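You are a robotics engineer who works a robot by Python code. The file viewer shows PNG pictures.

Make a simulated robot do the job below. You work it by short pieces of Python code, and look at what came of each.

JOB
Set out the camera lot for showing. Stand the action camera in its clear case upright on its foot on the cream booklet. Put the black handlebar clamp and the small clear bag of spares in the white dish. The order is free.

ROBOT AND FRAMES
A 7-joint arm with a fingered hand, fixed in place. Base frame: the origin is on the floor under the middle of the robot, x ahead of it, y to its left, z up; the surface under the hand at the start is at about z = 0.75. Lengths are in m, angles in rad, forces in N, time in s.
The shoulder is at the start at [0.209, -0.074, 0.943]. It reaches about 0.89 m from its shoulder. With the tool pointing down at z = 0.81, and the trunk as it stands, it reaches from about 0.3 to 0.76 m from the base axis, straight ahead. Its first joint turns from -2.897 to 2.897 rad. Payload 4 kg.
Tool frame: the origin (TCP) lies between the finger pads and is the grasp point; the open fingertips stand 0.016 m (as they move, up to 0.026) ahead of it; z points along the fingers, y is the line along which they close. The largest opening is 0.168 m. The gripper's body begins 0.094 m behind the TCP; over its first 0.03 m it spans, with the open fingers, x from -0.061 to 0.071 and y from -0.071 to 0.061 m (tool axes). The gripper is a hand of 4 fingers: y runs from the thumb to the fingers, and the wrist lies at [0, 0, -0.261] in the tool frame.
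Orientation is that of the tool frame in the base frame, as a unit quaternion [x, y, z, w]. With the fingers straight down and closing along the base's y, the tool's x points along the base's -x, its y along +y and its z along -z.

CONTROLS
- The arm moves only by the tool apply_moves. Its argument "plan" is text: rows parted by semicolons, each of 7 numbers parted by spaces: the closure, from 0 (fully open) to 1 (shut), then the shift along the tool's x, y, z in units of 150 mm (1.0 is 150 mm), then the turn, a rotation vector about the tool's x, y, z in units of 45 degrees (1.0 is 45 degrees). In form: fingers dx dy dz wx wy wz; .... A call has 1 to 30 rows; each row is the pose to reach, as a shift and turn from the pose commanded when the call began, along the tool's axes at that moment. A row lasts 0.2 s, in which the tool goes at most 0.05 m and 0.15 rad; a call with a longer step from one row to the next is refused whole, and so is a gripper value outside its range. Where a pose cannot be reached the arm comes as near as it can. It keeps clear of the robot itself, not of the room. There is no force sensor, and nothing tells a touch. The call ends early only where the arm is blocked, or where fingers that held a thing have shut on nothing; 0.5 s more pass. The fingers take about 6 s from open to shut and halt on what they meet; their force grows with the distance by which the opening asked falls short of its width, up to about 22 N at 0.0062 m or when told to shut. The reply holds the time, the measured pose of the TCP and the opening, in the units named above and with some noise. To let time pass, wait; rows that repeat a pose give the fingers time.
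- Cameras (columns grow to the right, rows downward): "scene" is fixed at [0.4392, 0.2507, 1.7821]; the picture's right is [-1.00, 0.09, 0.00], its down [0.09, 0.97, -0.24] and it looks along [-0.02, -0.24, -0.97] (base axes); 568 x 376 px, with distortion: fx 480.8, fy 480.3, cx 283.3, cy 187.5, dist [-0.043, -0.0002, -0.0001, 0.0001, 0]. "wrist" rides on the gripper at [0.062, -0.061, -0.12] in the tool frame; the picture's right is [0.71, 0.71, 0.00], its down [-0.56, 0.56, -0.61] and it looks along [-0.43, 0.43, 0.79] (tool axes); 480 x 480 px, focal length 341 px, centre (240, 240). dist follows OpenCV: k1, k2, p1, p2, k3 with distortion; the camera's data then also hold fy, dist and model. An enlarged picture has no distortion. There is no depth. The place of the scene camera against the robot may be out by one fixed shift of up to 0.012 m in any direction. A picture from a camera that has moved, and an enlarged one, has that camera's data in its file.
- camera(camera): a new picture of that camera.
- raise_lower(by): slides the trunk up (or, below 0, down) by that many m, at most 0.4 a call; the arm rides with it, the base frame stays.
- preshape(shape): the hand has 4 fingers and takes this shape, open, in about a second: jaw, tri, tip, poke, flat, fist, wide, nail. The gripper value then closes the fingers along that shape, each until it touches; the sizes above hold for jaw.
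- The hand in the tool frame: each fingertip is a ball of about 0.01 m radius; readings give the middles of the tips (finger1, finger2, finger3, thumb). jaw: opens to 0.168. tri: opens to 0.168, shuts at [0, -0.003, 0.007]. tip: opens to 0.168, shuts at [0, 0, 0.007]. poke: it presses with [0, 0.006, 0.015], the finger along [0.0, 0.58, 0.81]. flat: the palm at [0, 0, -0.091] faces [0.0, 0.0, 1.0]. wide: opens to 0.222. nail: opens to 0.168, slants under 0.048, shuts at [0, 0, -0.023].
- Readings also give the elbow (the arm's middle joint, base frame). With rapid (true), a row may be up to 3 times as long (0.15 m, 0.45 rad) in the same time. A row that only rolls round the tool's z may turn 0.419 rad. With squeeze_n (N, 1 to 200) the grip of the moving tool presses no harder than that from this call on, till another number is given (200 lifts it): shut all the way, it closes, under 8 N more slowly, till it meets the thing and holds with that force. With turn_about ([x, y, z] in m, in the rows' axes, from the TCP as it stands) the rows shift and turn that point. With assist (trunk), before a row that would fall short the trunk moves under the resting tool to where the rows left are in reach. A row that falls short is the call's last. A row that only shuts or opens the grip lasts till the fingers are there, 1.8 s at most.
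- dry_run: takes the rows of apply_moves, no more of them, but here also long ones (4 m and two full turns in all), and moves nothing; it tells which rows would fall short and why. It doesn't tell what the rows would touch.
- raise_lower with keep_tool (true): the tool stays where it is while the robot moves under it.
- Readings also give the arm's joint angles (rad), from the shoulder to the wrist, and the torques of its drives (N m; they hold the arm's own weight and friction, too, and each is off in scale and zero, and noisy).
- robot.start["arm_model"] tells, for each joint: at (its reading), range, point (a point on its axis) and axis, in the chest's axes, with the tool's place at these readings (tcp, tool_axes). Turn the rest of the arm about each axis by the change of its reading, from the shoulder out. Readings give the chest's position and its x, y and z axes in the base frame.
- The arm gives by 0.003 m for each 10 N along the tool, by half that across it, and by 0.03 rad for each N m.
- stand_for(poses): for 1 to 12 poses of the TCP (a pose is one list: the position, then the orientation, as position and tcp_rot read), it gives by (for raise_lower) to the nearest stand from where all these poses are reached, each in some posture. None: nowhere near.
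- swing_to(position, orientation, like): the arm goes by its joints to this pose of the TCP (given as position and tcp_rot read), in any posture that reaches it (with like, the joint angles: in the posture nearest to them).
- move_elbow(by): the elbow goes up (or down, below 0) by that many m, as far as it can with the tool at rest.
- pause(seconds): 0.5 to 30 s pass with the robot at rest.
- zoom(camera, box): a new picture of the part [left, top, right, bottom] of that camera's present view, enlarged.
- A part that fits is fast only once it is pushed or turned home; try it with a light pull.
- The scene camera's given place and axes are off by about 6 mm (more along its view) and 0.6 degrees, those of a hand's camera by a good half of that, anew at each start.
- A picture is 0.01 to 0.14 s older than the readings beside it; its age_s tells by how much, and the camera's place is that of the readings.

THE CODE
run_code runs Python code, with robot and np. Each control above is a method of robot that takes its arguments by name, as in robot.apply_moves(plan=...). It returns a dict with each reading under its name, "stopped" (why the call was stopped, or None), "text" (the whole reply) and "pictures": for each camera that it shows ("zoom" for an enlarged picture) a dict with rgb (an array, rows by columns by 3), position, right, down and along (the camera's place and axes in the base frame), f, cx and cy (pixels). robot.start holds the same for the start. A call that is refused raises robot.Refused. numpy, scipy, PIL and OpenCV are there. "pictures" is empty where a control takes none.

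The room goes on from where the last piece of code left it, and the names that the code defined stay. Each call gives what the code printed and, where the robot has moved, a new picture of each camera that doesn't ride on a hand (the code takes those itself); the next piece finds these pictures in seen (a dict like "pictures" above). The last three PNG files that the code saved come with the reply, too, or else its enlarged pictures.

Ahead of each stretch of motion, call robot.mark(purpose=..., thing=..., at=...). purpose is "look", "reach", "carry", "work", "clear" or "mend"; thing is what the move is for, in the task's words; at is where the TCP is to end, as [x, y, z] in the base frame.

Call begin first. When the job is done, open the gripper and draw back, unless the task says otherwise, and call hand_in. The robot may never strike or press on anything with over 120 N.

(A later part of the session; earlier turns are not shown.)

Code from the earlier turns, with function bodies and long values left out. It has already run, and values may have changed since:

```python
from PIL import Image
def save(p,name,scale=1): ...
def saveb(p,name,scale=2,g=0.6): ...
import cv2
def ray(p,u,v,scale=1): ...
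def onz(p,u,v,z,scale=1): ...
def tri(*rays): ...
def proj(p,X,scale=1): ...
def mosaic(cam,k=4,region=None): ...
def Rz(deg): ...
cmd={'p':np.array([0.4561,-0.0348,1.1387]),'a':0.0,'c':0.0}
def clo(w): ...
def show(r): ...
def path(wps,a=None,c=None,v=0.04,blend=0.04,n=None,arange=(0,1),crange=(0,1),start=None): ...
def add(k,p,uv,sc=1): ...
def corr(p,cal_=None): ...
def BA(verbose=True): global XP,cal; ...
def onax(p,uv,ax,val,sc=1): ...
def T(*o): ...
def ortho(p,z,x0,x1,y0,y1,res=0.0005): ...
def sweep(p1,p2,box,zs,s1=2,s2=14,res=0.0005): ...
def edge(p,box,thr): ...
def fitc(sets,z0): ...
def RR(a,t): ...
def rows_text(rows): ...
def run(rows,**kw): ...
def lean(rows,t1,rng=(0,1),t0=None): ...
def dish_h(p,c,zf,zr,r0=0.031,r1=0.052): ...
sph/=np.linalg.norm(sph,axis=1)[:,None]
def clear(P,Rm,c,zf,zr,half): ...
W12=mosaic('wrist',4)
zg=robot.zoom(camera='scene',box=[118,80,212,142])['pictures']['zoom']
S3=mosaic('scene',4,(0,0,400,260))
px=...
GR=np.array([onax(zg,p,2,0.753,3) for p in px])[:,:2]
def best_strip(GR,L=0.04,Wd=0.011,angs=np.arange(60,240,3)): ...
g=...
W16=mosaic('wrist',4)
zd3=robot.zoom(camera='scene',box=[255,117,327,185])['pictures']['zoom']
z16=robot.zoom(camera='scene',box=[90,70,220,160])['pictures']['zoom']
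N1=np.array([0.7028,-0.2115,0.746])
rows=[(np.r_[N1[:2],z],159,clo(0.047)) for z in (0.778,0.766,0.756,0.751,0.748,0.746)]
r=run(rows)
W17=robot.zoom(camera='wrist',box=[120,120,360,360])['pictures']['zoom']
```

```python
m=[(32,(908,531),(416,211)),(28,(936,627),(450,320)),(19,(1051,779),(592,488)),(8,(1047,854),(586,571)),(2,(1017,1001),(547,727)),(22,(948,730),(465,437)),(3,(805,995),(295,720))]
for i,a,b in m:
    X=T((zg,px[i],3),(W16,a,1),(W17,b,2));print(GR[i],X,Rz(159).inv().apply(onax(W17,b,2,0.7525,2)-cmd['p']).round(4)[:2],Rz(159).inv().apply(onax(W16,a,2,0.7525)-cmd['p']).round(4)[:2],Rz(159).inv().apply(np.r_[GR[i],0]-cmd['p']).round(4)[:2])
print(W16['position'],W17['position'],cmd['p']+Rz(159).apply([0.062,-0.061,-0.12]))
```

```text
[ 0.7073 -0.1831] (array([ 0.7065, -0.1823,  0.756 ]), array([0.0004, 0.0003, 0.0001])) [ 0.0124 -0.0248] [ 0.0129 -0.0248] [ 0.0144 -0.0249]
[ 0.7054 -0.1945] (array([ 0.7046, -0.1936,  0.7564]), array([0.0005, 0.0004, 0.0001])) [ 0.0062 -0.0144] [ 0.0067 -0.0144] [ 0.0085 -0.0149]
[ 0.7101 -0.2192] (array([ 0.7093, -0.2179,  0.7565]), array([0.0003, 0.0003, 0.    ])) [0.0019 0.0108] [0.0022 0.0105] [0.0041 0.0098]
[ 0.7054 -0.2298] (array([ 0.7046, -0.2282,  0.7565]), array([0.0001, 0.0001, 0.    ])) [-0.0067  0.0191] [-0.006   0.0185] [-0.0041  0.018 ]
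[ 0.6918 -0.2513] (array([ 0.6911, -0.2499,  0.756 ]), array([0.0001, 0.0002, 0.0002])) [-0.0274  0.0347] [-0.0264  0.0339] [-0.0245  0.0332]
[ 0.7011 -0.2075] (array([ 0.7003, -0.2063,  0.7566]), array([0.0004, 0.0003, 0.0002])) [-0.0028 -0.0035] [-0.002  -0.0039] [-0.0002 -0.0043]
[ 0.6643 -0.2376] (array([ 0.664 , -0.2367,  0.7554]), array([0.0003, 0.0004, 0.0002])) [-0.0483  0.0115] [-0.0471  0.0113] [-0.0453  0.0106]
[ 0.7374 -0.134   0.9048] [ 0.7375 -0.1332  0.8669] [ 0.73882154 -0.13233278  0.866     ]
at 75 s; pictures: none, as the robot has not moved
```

```python
N1=np.r_[N1[:2]+Rz(159).apply([-0.001,-0.002,0])[:2],0.738]
robot.mark(purpose='mend',thing='spilled spares',at=N1.round(4).tolist())
r=run([(np.r_[N1[:2],z],159,clo(0.047)) for z in (0.743,0.740,0.738)])
W18=robot.zoom(camera='wrist',box=[120,120,360,360])['pictures']['zoom'];W18['view']='W18';saveb(W18,'a.png',2,0.6);print(W18['position'])
```

```text
{'stopped': None, 'time_s': 75.9, 'position': [0.7019, -0.2107, 0.7427], 'tcp_rot': [0.984, 0.18, 0.002, 0.0], 'gripper_width': 0.0463, 'fingertips': [[0.125, 0.0, -0.014], [0.0006, 0.0329, -0.0228], [-0.1257, 0.0004, -0.0136], [-0.0002, -0.0329, -0.0234]], 'joint angles': [0.716, -0.52, 1.147, 0.883, -0.002, 1.11, 1.016], 'joint torques': [-0.82, -0.51, -12.84, -2.76, -0.36, 0.31, 0.09], 'elbow': [0.4341, -0.1561, 1.0969]}
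cmd {'p': array([ 0.70114968, -0.20999121,  0.738     ]), 'a': 159, 'c': 0.7202380952380952, 't': array([0., 0., 0.])} err [ 0.0008 -0.0007  0.0047]
[ 0.7361 -0.1313  0.8638]
at 76 s; pictures: scene, a.png
```

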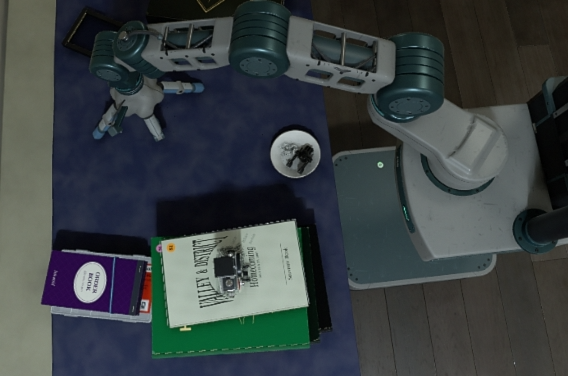

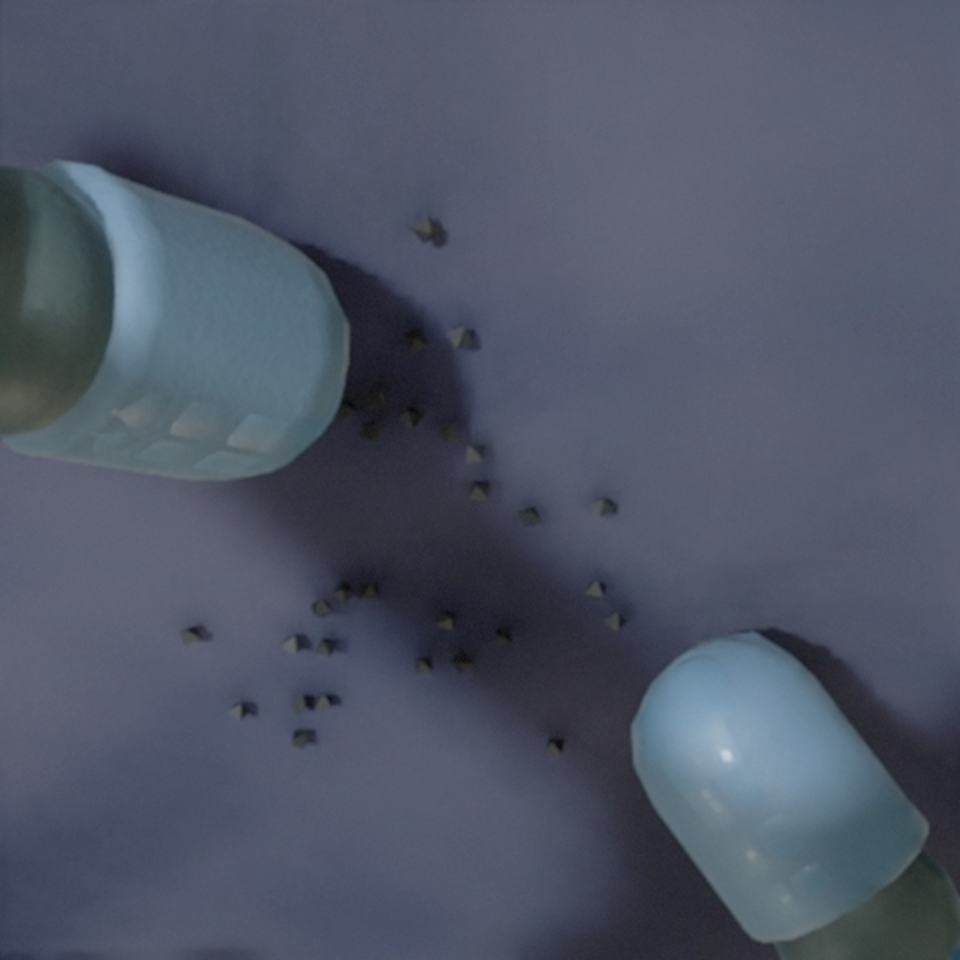

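```python
Pn=np.array([0.7015,-0.2104,0.7432]);Rn=Rz(159)
def in_tool(p,uv,P,Rm,sc=2,x=0.0):
    o,d=ray(corr(p),*uv,sc);o=Rm.inv().apply(o-P);d=Rm.inv().apply(d);return (o+d*(x-o[0])/d[0]).round(4)
Pn=W18['position']-Rn.apply([0.062,-0.061,-0.12]);print(Pn)
for uv in [(348,325),(349,350),(345,385)]: print('thumb edge',in_tool(W18,uv,Pn,Rn))
for uv in [(690,660),(715,655),(740,670),(750,633)]: print('finger edge',in_tool(W18,uv,Pn,Rn))
za=robot.zoom(camera='wrist',box=[270,270,360,360])['pictures']['zoom'];za['view']='W18';saveb(za,'a.png',2,0.7)
zt=robot.zoom(camera='wrist',box=[135,155,225,245])['pictures']['zoom'];zt['view']='W18';saveb(zt,'b.png',2,0.6)
zs_=robot.zoom(camera='scene',box=[115,80,209,142])['pictures']['zoom'];zs_['view']='S';saveb(zs_,'z.png',2,0.6)
```

```text
[ 0.70007846 -0.21046722  0.7438    ]
thumb edge [ 0.     -0.0211 -0.005 ]
thumb edge [ 0.     -0.0206 -0.009 ]
thumb edge [ 0.     -0.0205 -0.0149]
finger edge [ 0.      0.0287 -0.0165]
finger edge [ 0.      0.0339 -0.0122]
finger edge [ 0.      0.0385 -0.0113]
finger edge [-0.      0.0426 -0.0024]
at 76 s; pictures: a.png, b.png, z.png
```

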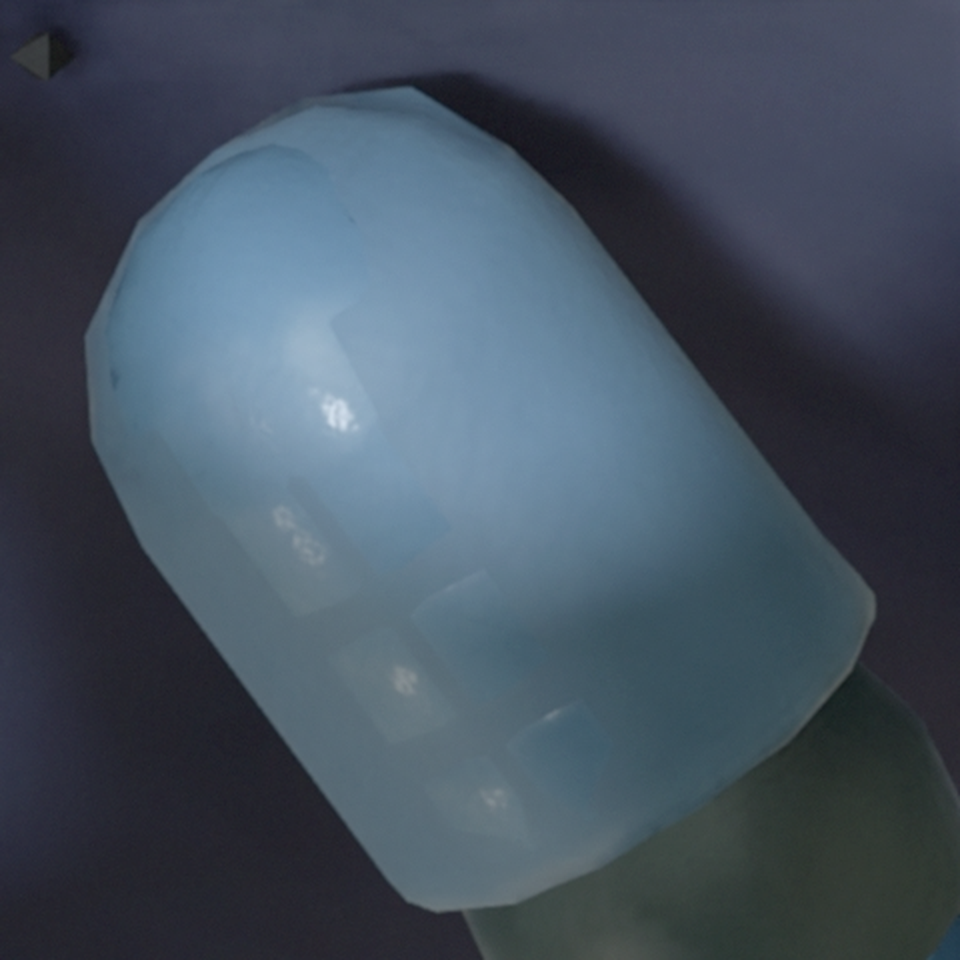

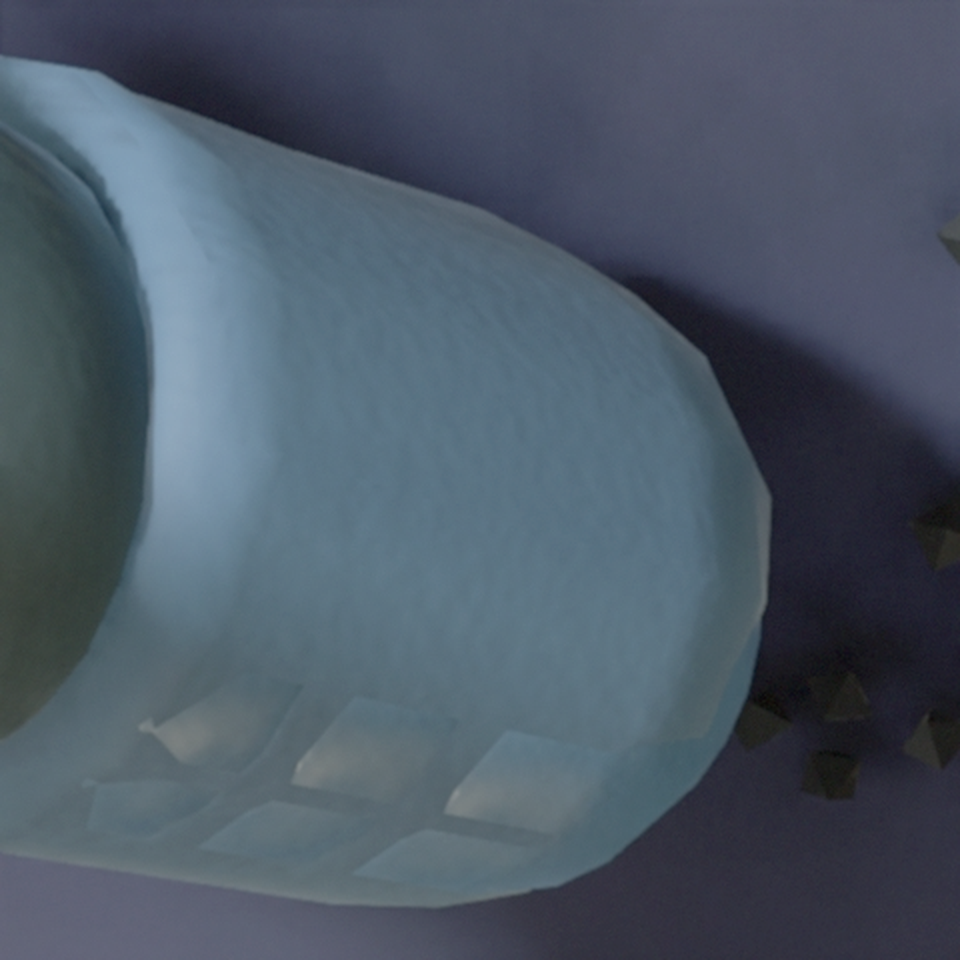

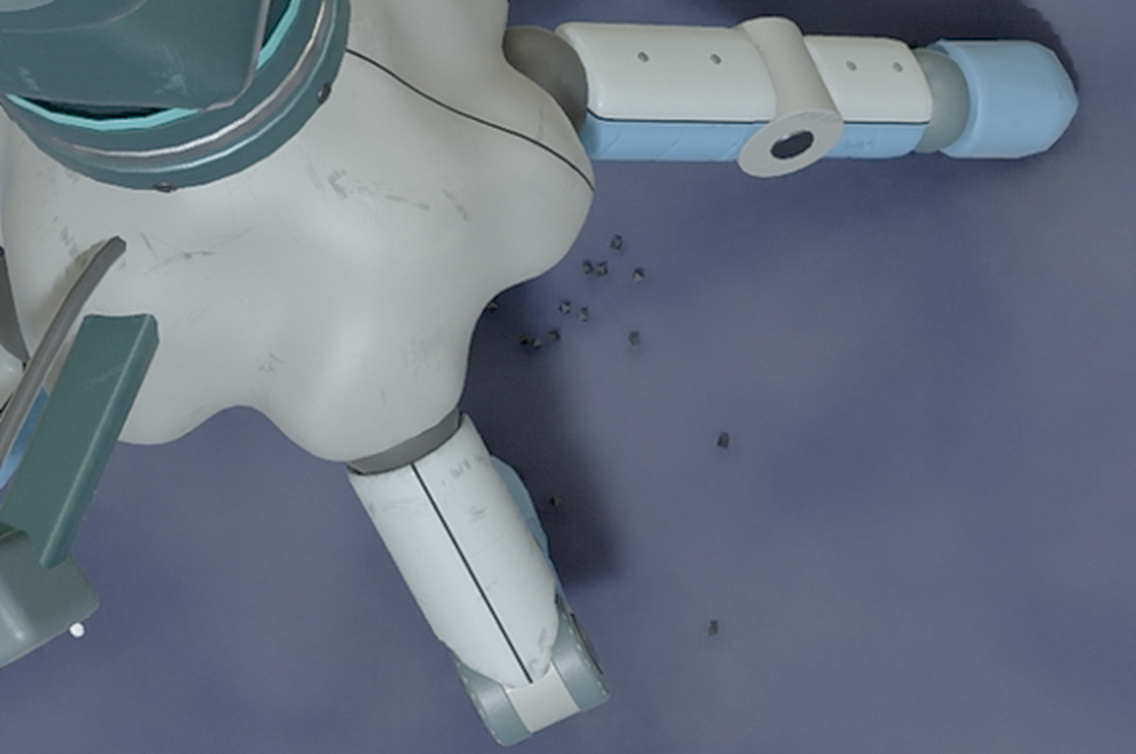

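```python
P12=W12['position']-Rz(201.7).apply([0.062,-0.061,-0.12]);P16=W16['position']-Rz(159).apply([0.062,-0.061,-0.12])
j=in_tool(W12,(1207,1165),P12,Rz(201.7),1);t=np.array([0,0.0205,0.0062]);print('tip shape',j,np.degrees(np.arctan2(j[1]-t[1],t[2]-j[2])),np.linalg.norm(j-t))
j=in_tool(W16,(1335,1388),P16,Rz(159),1);t=np.array([0,0.0304,-0.0222]);print('nail shape',j,np.degrees(np.arctan2(j[1]-t[1],t[2]-j[2])),np.linalg.norm(j-t))
def overlay(p,P,Rm,tips,box,sc=3):
    q=corr(p);im=np.ascontiguousarray(((p['rgb']/255.)**0.6*255).astype(np.uint8));l,t_,r_,b=box
    im=cv2.resize(im[t_:b,l:r_],None,fx=sc,fy=sc,interpolation=cv2.INTER_CUBIC)
    for tp in tips:
        pts_=np.array([(proj(q,P+Rm.apply(tp)+s_*0.0095)-[l,t_])*sc for s_ in sph[:1500]]).astype(np.int32)
        cv2.polylines(im,[cv2.convexHull(pts_)],True,(255,60,60),1)
    return im
Image.fromarray(overlay(W12,P12,Rz(201.7),[[0,0.0205,0.0062],[0,-0.0023,0.0049]],(780,700,1340,1260),2)).save('a.png')
Image.fromarray(overlay(W16,P16,Rz(159),[[0,0.0304,-0.0222],[0,-0.0297,-0.0232]],(450,620,1450,1500),1.2)).save('b.png')
zs2=robot.zoom(camera='scene',box=[180,76,216,100])['pictures']['zoom'];saveb(zs2,'z.png',2,0.7)
```

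```text
tip shape [-0.      0.0355 -0.0154] 34.77783136636387 0.02629752840097335
nail shape [ 0.      0.051  -0.0361] 55.9902048803448 0.024850955716028307
at 76 s; pictures: a.png, b.png, z.png
```

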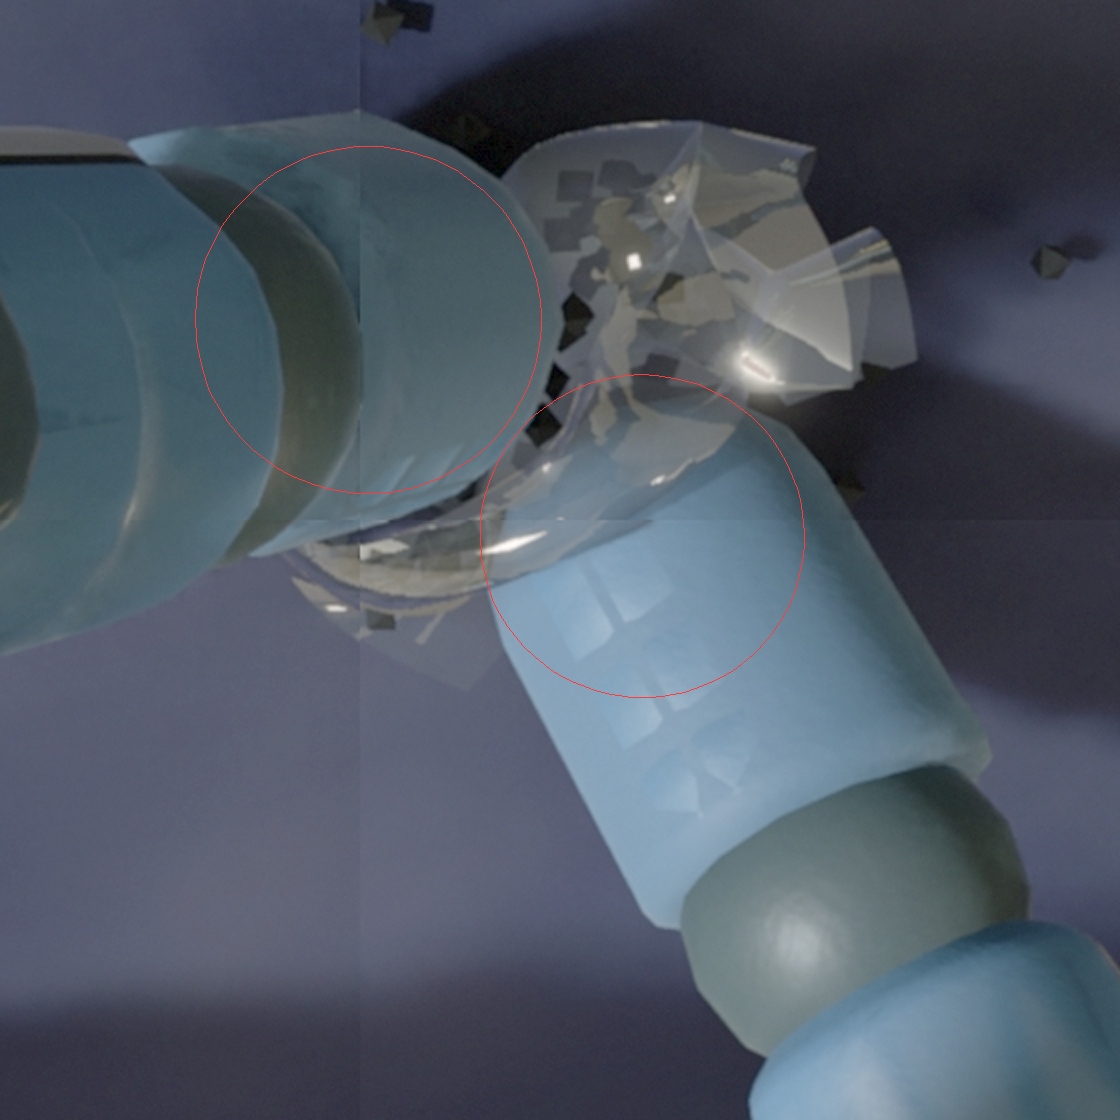

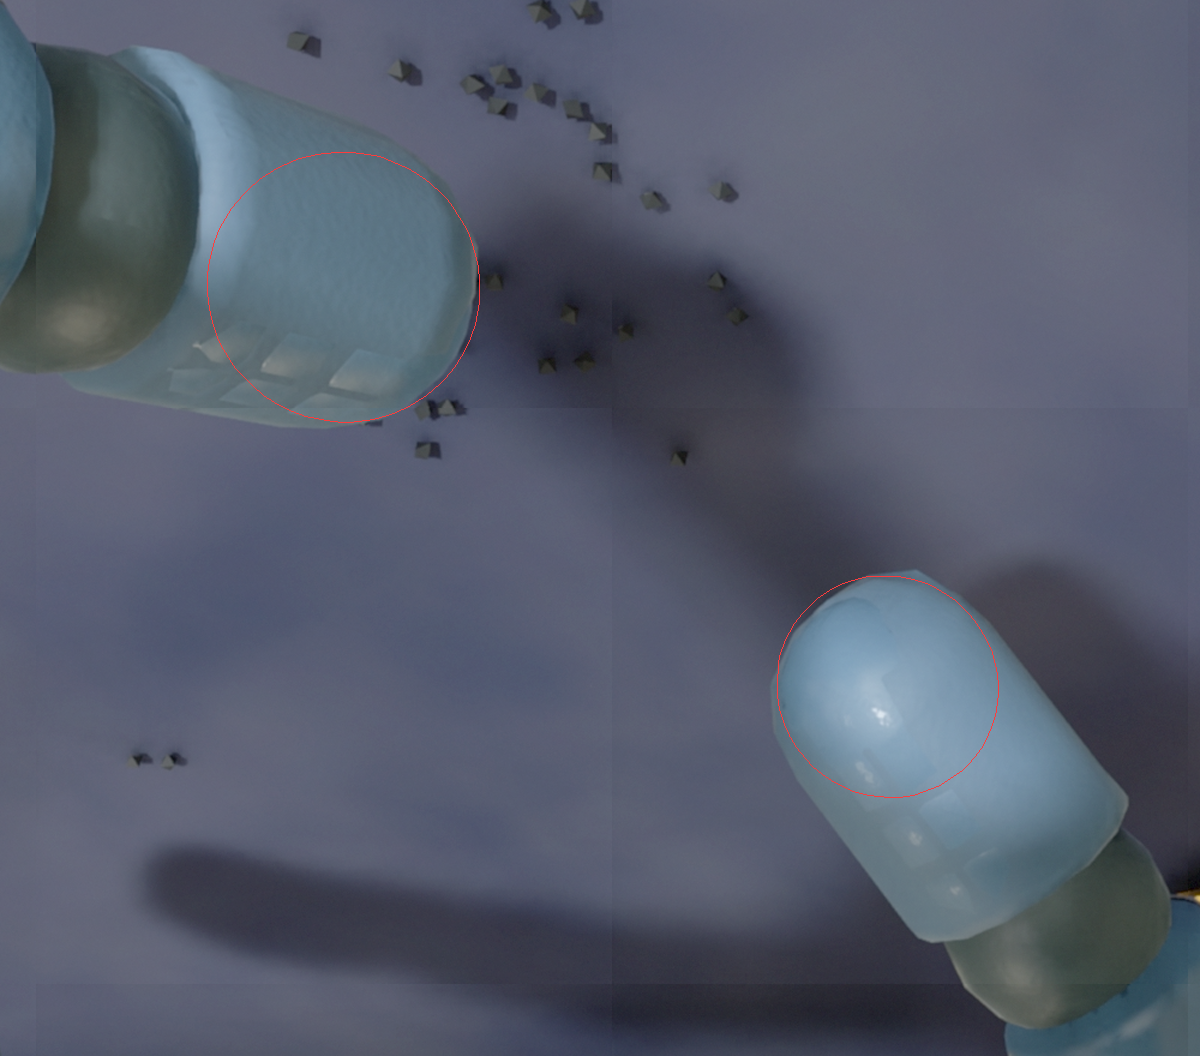

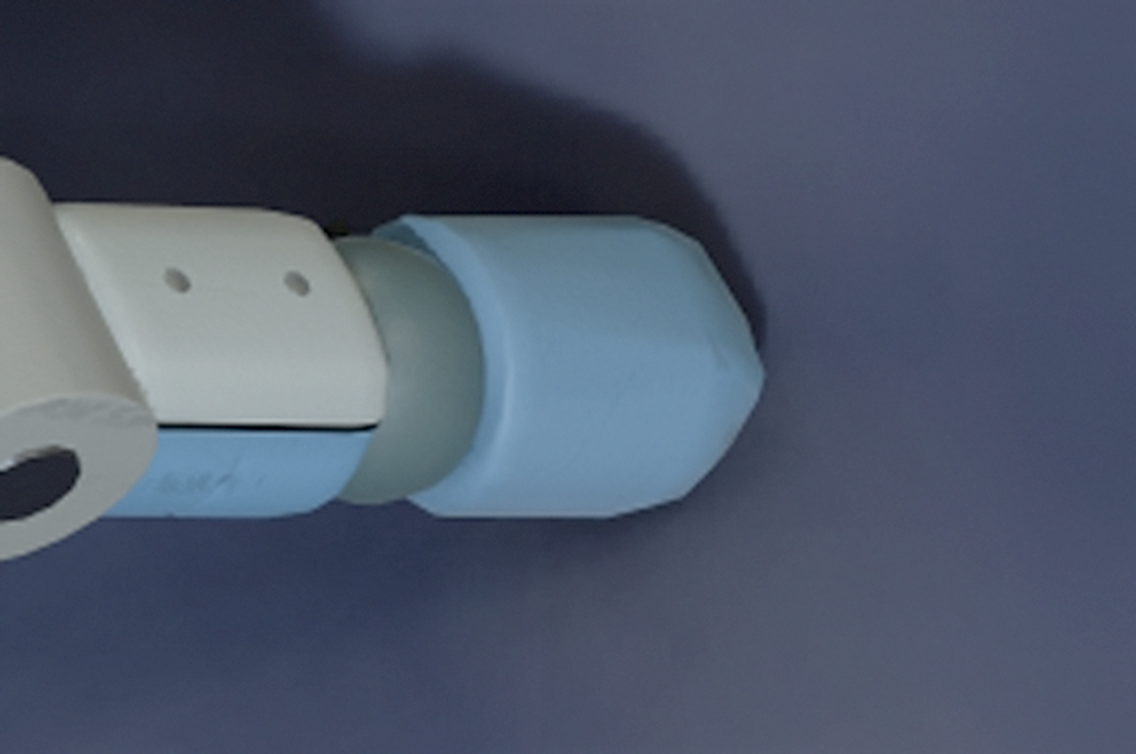

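```python
robot.mark(purpose='mend',thing='spilled spares',at=N1.round(4).tolist())
r=run([(N1,159,1.0)],squeeze_n=5)
W19=robot.zoom(camera='wrist',box=[120,120,360,360])['pictures']['zoom'];W19['view']='W19';saveb(W19,'a.png',2,0.6);print(W19['position'])
zs_=robot.zoom(camera='scene',box=[115,80,209,142])['pictures']['zoom'];zs_['view']='S';saveb(zs_,'z.png',2,0.6)
```

```text
{'stopped': None, 'time_s': 78.2, 'position': [0.7018, -0.2107, 0.7431], 'tcp_rot': [0.984, 0.18, 0.001, 0.0], 'gripper_width': 0.0, 'fingertips': [[0.125, 0.0, -0.014], [0.0001, 0.0074, -0.0232], [-0.1253, -0.0005, -0.0133], [0.0001, -0.0064, -0.0239]], 'joint angles': [0.714, -0.518, 1.147, 0.883, 0.0, 1.112, 1.014], 'joint torques': [-1.43, -0.29, -12.46, -3.16, -0.41, 0.31, 0.06], 'elbow': [0.4369, -0.1578, 1.1001]}
cmd {'p': array([ 0.70114968, -0.20999121,  0.738     ]), 'a': 159, 'c': 1.0, 't': array([0., 0., 0.])} err [ 0.0007 -0.0007  0.0051]
[ 0.7362 -0.1312  0.8641]
at 78 s; pictures: scene, a.png, z.png
```

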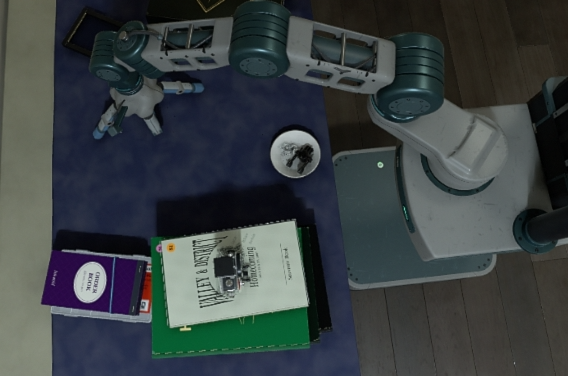

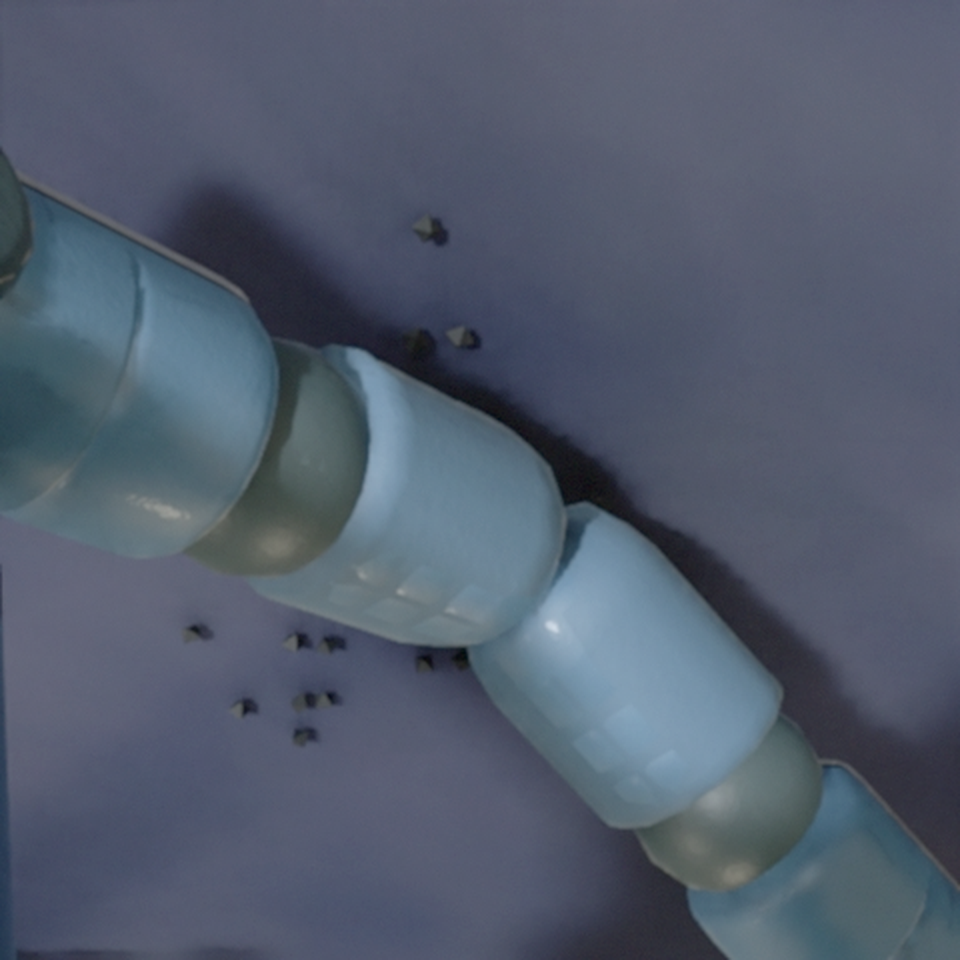

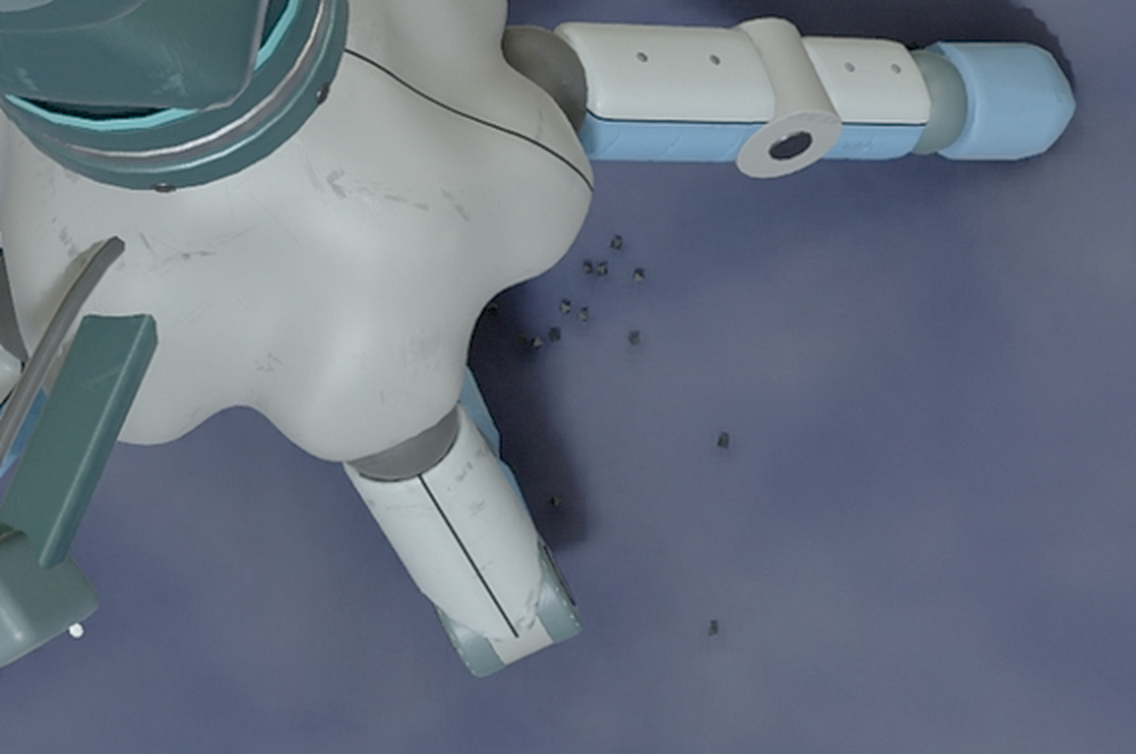

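```python
robot.mark(purpose='mend',thing='spilled spares',at=[round(N1[0],4),round(N1[1],4),0.786])
r=run([(N1+[0,0,0.008*k],159,1.0) for k in range(1,7)])
W20=robot.zoom(camera='wrist',box=[120,100,360,340])['pictures']['zoom'];W20['view']='W20';saveb(W20,'a.png',2,0.6);print(W20['position'])
```

```text
{'stopped': None, 'time_s': 79.9, 'position': [0.7017, -0.2107, 0.7865], 'tcp_rot': [0.984, 0.18, 0.002, -0.001], 'gripper_width': 0.0, 'fingertips': [[0.1165, 0.0008, -0.006], [0.0003, 0.0086, -0.0235], [-0.1181, 0.0, -0.0073], [0.0001, -0.0064, -0.0239]], 'joint angles': [0.71, -0.513, 1.054, 0.901, -0.009, 1.185, 1.019], 'joint torques': [-0.01, 0.66, -18.27, -6.65, -0.03, 0.09, 0.0], 'elbow': [0.4294, -0.1594, 1.1218]}
cmd {'p': array([ 0.70114968, -0.20999121,  0.786     ]), 'a': 159, 'c': 1.0, 't': array([0., 0., 0.])} err [ 0.0006 -0.0007  0.0005]
[ 0.7368 -0.1308  0.9069]
at 80 s; pictures: scene, a.png
```

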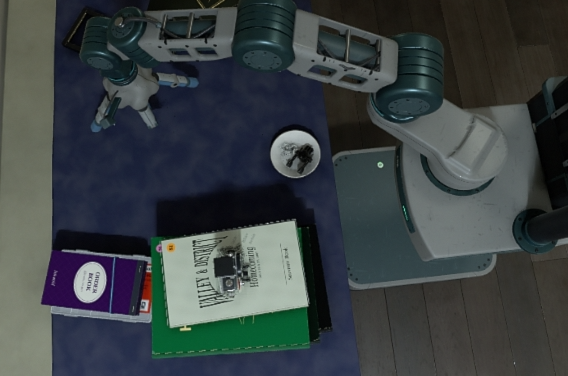

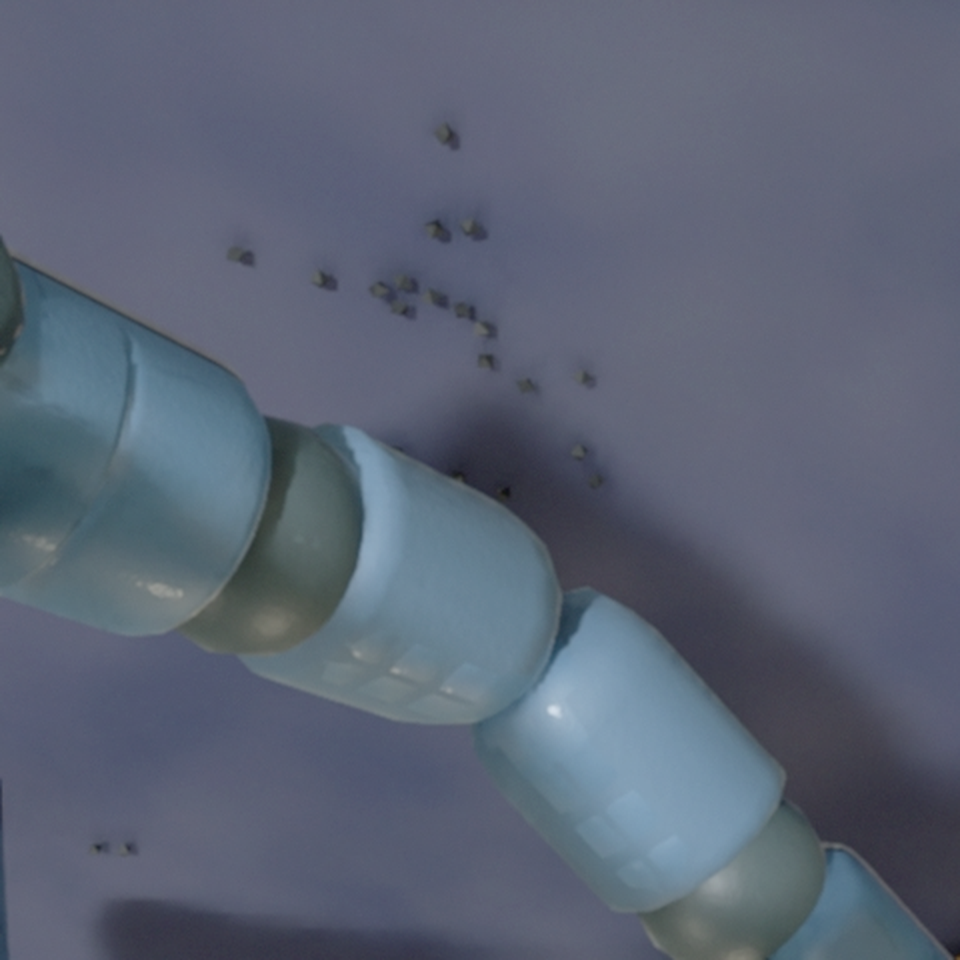

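```python
N2=np.array([0.7005,-0.2097,0.7652])
robot.mark(purpose='mend',thing='spilled spares',at=N2.tolist())
r=robot.preshape(shape='tip');cmd['c']=0.0
rows=[(np.r_[N2[:2],0.784],159,clo(0.118)),(np.r_[N2[:2],0.784],159,clo(0.07))]
rows=path([N2+[0,0,0.004]],c=clo(0.04),n=23)+[(N2+[0,0,0.002],159,clo(0.04)),(N2,159,clo(0.04))]
r=run(rows,squeeze_n=200)
W21=robot.zoom(camera='wrist',box=[120,100,360,340])['pictures']['zoom'];saveb(W21,'a.png',2,0.6)
r=run([(N2,159,1.0)],squeeze_n=8)
W22=robot.zoom(camera='wrist',box=[170,140,320,290])['pictures']['zoom'];saveb(W22,'b.png',2,0.5)
r=run([(N2+[0,0,dz],159,1.0) for dz in (0.003,0.008,0.016,0.024,0.032)])
W23=robot.zoom(camera='wrist',box=[140,90,340,290])['pictures']['zoom'];W23['view']='W23';saveb(W23,'c.png',2,0.6)
```

```text
{'stopped': None, 'time_s': 89.3, 'position': [0.7004, -0.2103, 0.7677], 'tcp_rot': [0.984, 0.18, 0.002, -0.001], 'gripper_width': 0.0402, 'fingertips': [[0.1243, 0.0006, -0.0122], [0.0002, 0.0263, 0.0058], [-0.1234, 0.0, -0.0132], [0.0, -0.0296, 0.0067]], 'joint angles': [0.709, -0.511, 1.086, 0.913, -0.007, 1.143, 1.018], 'joint torques': [-0.01, 0.89, -16.68, -5.43, -0.08, -0.2, 0.08], 'elbow': [0.4295, -0.1601, 1.1113]}
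cmd {'p': array([ 0.7005, -0.2097,  0.7652]), 'a': 159, 'c': 0.7619047619047619, 't': array([0., 0., 0.])} err [-0.0001 -0.0006  0.0025]
{'stopped': None, 'time_s': 91.4, 'position': [0.7008, -0.2103, 0.7673], 'tcp_rot': [0.984, 0.178, 0.004, 0.0], 'gripper_width': 0.0002, 'fingertips': [[0.1243, 0.0006, -0.0122], [-0.0007, 0.0047, 0.007], [-0.1234, 0.0, -0.0132], [0.0003, -0.0108, 0.0065]], 'joint angles': [0.709, -0.51, 1.084, 0.911, -0.007, 1.14, 1.018], 'joint torques': [-0.11, -0.46, -14.72, -3.79, -0.26, 0.51, 0.01], 'elbow': [0.4295, -0.1601, 1.1113]}
cmd {'p': array([ 0.7005, -0.2097,  0.7652]), 'a': 159, 'c': 1.0, 't': array([0., 0., 0.])} err [ 0.0003 -0.0006  0.0021]
{'stopped': None, 'time_s': 92.9, 'position': [0.7005, -0.2096, 0.7968], 'tcp_rot': [0.984, 0.18, 0.001, -0.001], 'gripper_width': 0.0002, 'fingertips': [[0.1024, -0.0002, 0.003], [0.0004, 0.0059, 0.0069], [-0.1077, 0.0005, 0.0007], [-0.0004, -0.0088, 0.0066]], 'joint angles': [0.721, -0.527, 1.037, 0.897, -0.007, 1.208, 1.023], 'joint torques': [-0.16, 0.68, -18.4, -6.74, -0.05, 0.06, 0.06], 'elbow': [0.426, -0.1569, 1.1248]}
cmd {'p': array([ 0.7005, -0.2097,  0.7972]), 'a': 159, 'c': 1.0, 't': array([0., 0., 0.])} err [ 0.      0.0001 -0.0004]
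at 93 s; pictures: scene, a.png, b.png, c.png
```

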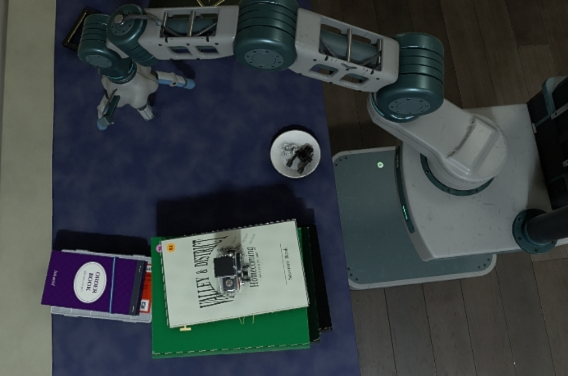

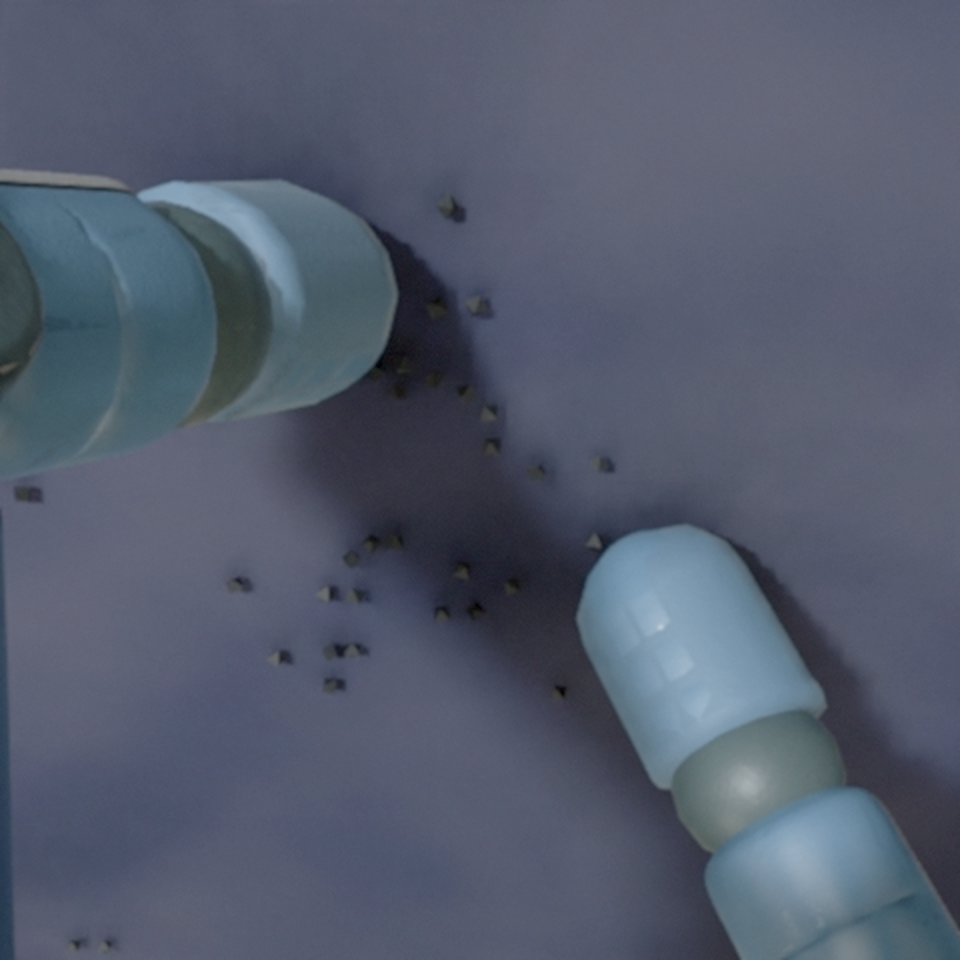

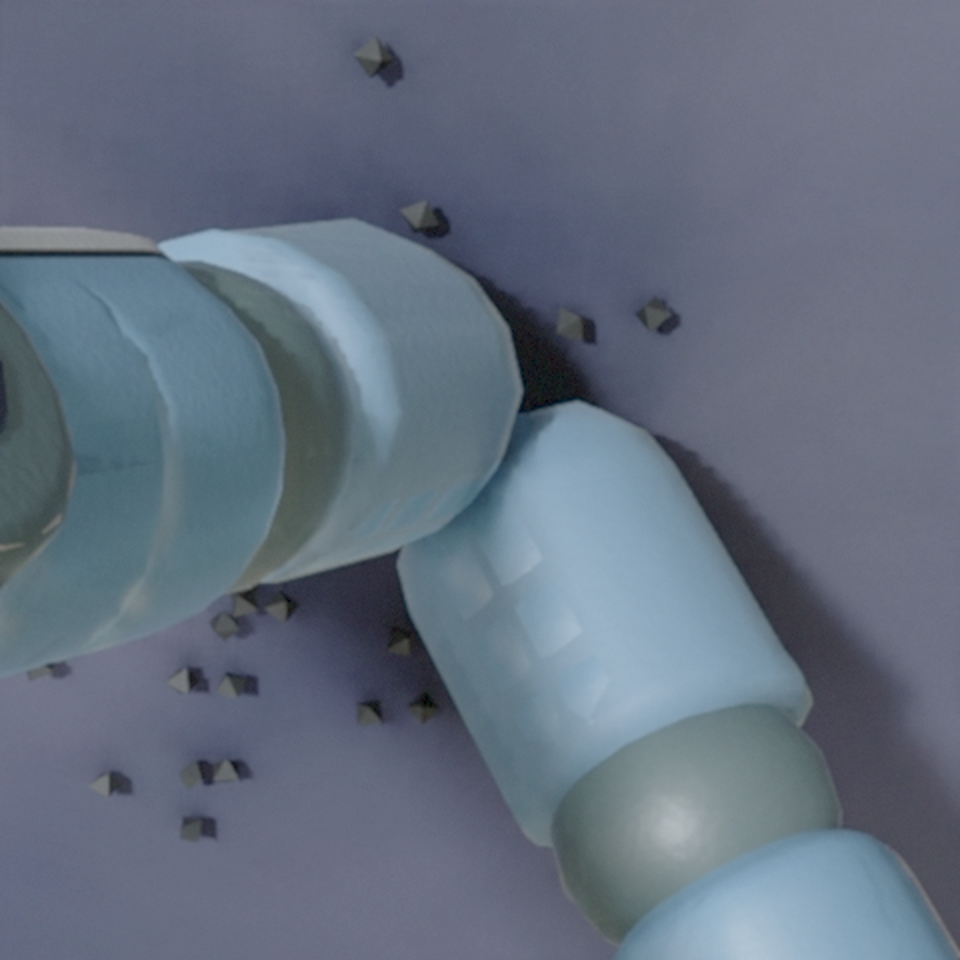

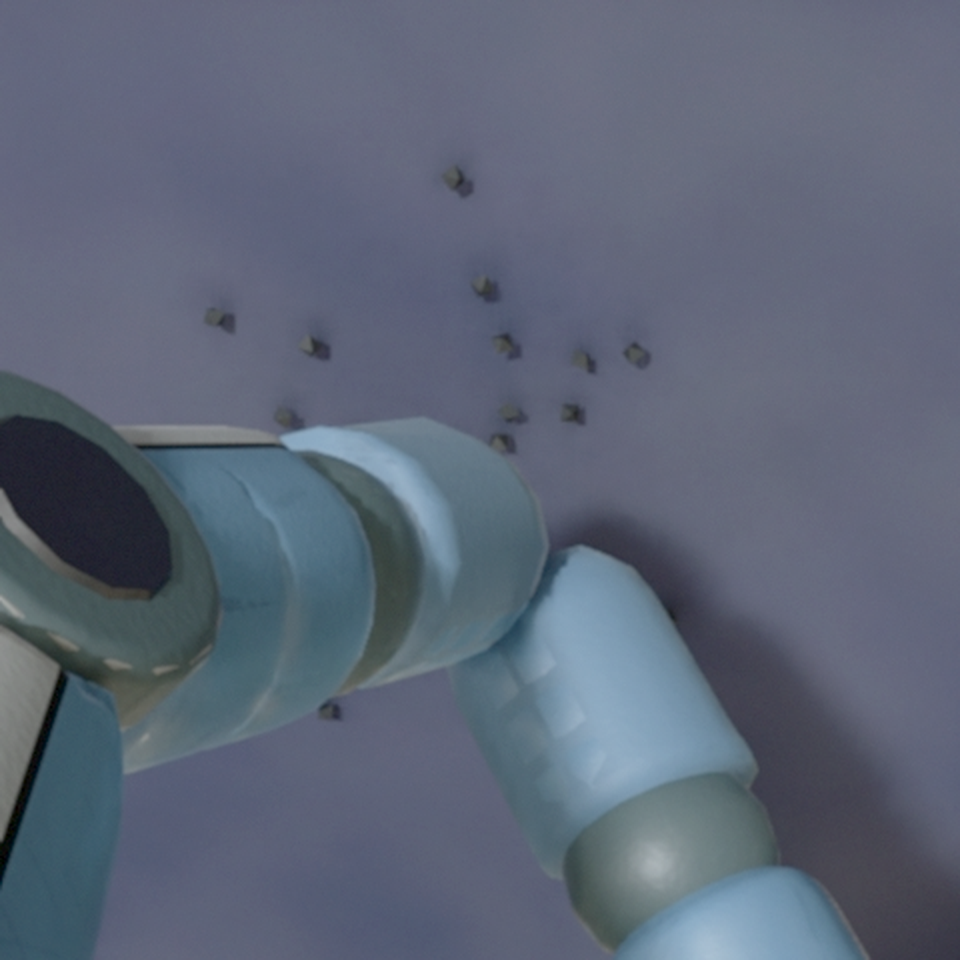

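```python
DP=np.array([0.408,-0.064,0.806])
robot.mark(purpose='mend',thing='spilled spares',at=DP.tolist())
r=run(path([(0.66,-0.19,0.825),(0.43,-0.075,0.825),DP],v=0.04,blend=0.04))
zg2=robot.zoom(camera='scene',box=[118,80,212,142])['pictures']['zoom'];zg2['view']='S';saveb(zg2,'zg.png',3,0.6)
W24=robot.zoom(camera='wrist',box=[140,110,380,350])['pictures']['zoom'];saveb(W24,'a.png',2,0.8)
S4=mosaic('scene',4,(100,50,330,200));S4['view']='S';saveb({'rgb':S4['rgb'][200:800,400:1320]},'S4.png',2,0.6)
```

```text
{'stopped': None, 'time_s': 95.8, 'position': [0.4078, -0.0636, 0.806], 'tcp_rot': [0.983, 0.183, 0.002, 0.001], 'gripper_width': 0.0002, 'fingertips': [[0.1104, -0.0001, -0.003], [-0.0003, 0.0061, 0.0059], [-0.1122, 0.0, -0.003], [-0.0001, -0.0094, 0.0068]], 'joint angles': [1.162, -1.47, 0.218, 2.265, 0.002, 0.656, 1.506], 'joint torques': [0.8, -0.19, -9.26, -4.34, -0.17, 0.09, 0.01], 'elbow': [0.2134, -0.1242, 1.2679]}
cmd {'p': array([ 0.408, -0.064,  0.806]), 'a': 159.0, 'c': 1.0, 't': array([0., 0., 0.])} err [-0.0002  0.0004  0.    ]
at 96 s; pictures: scene, zg.png, a.png, S4.png
```

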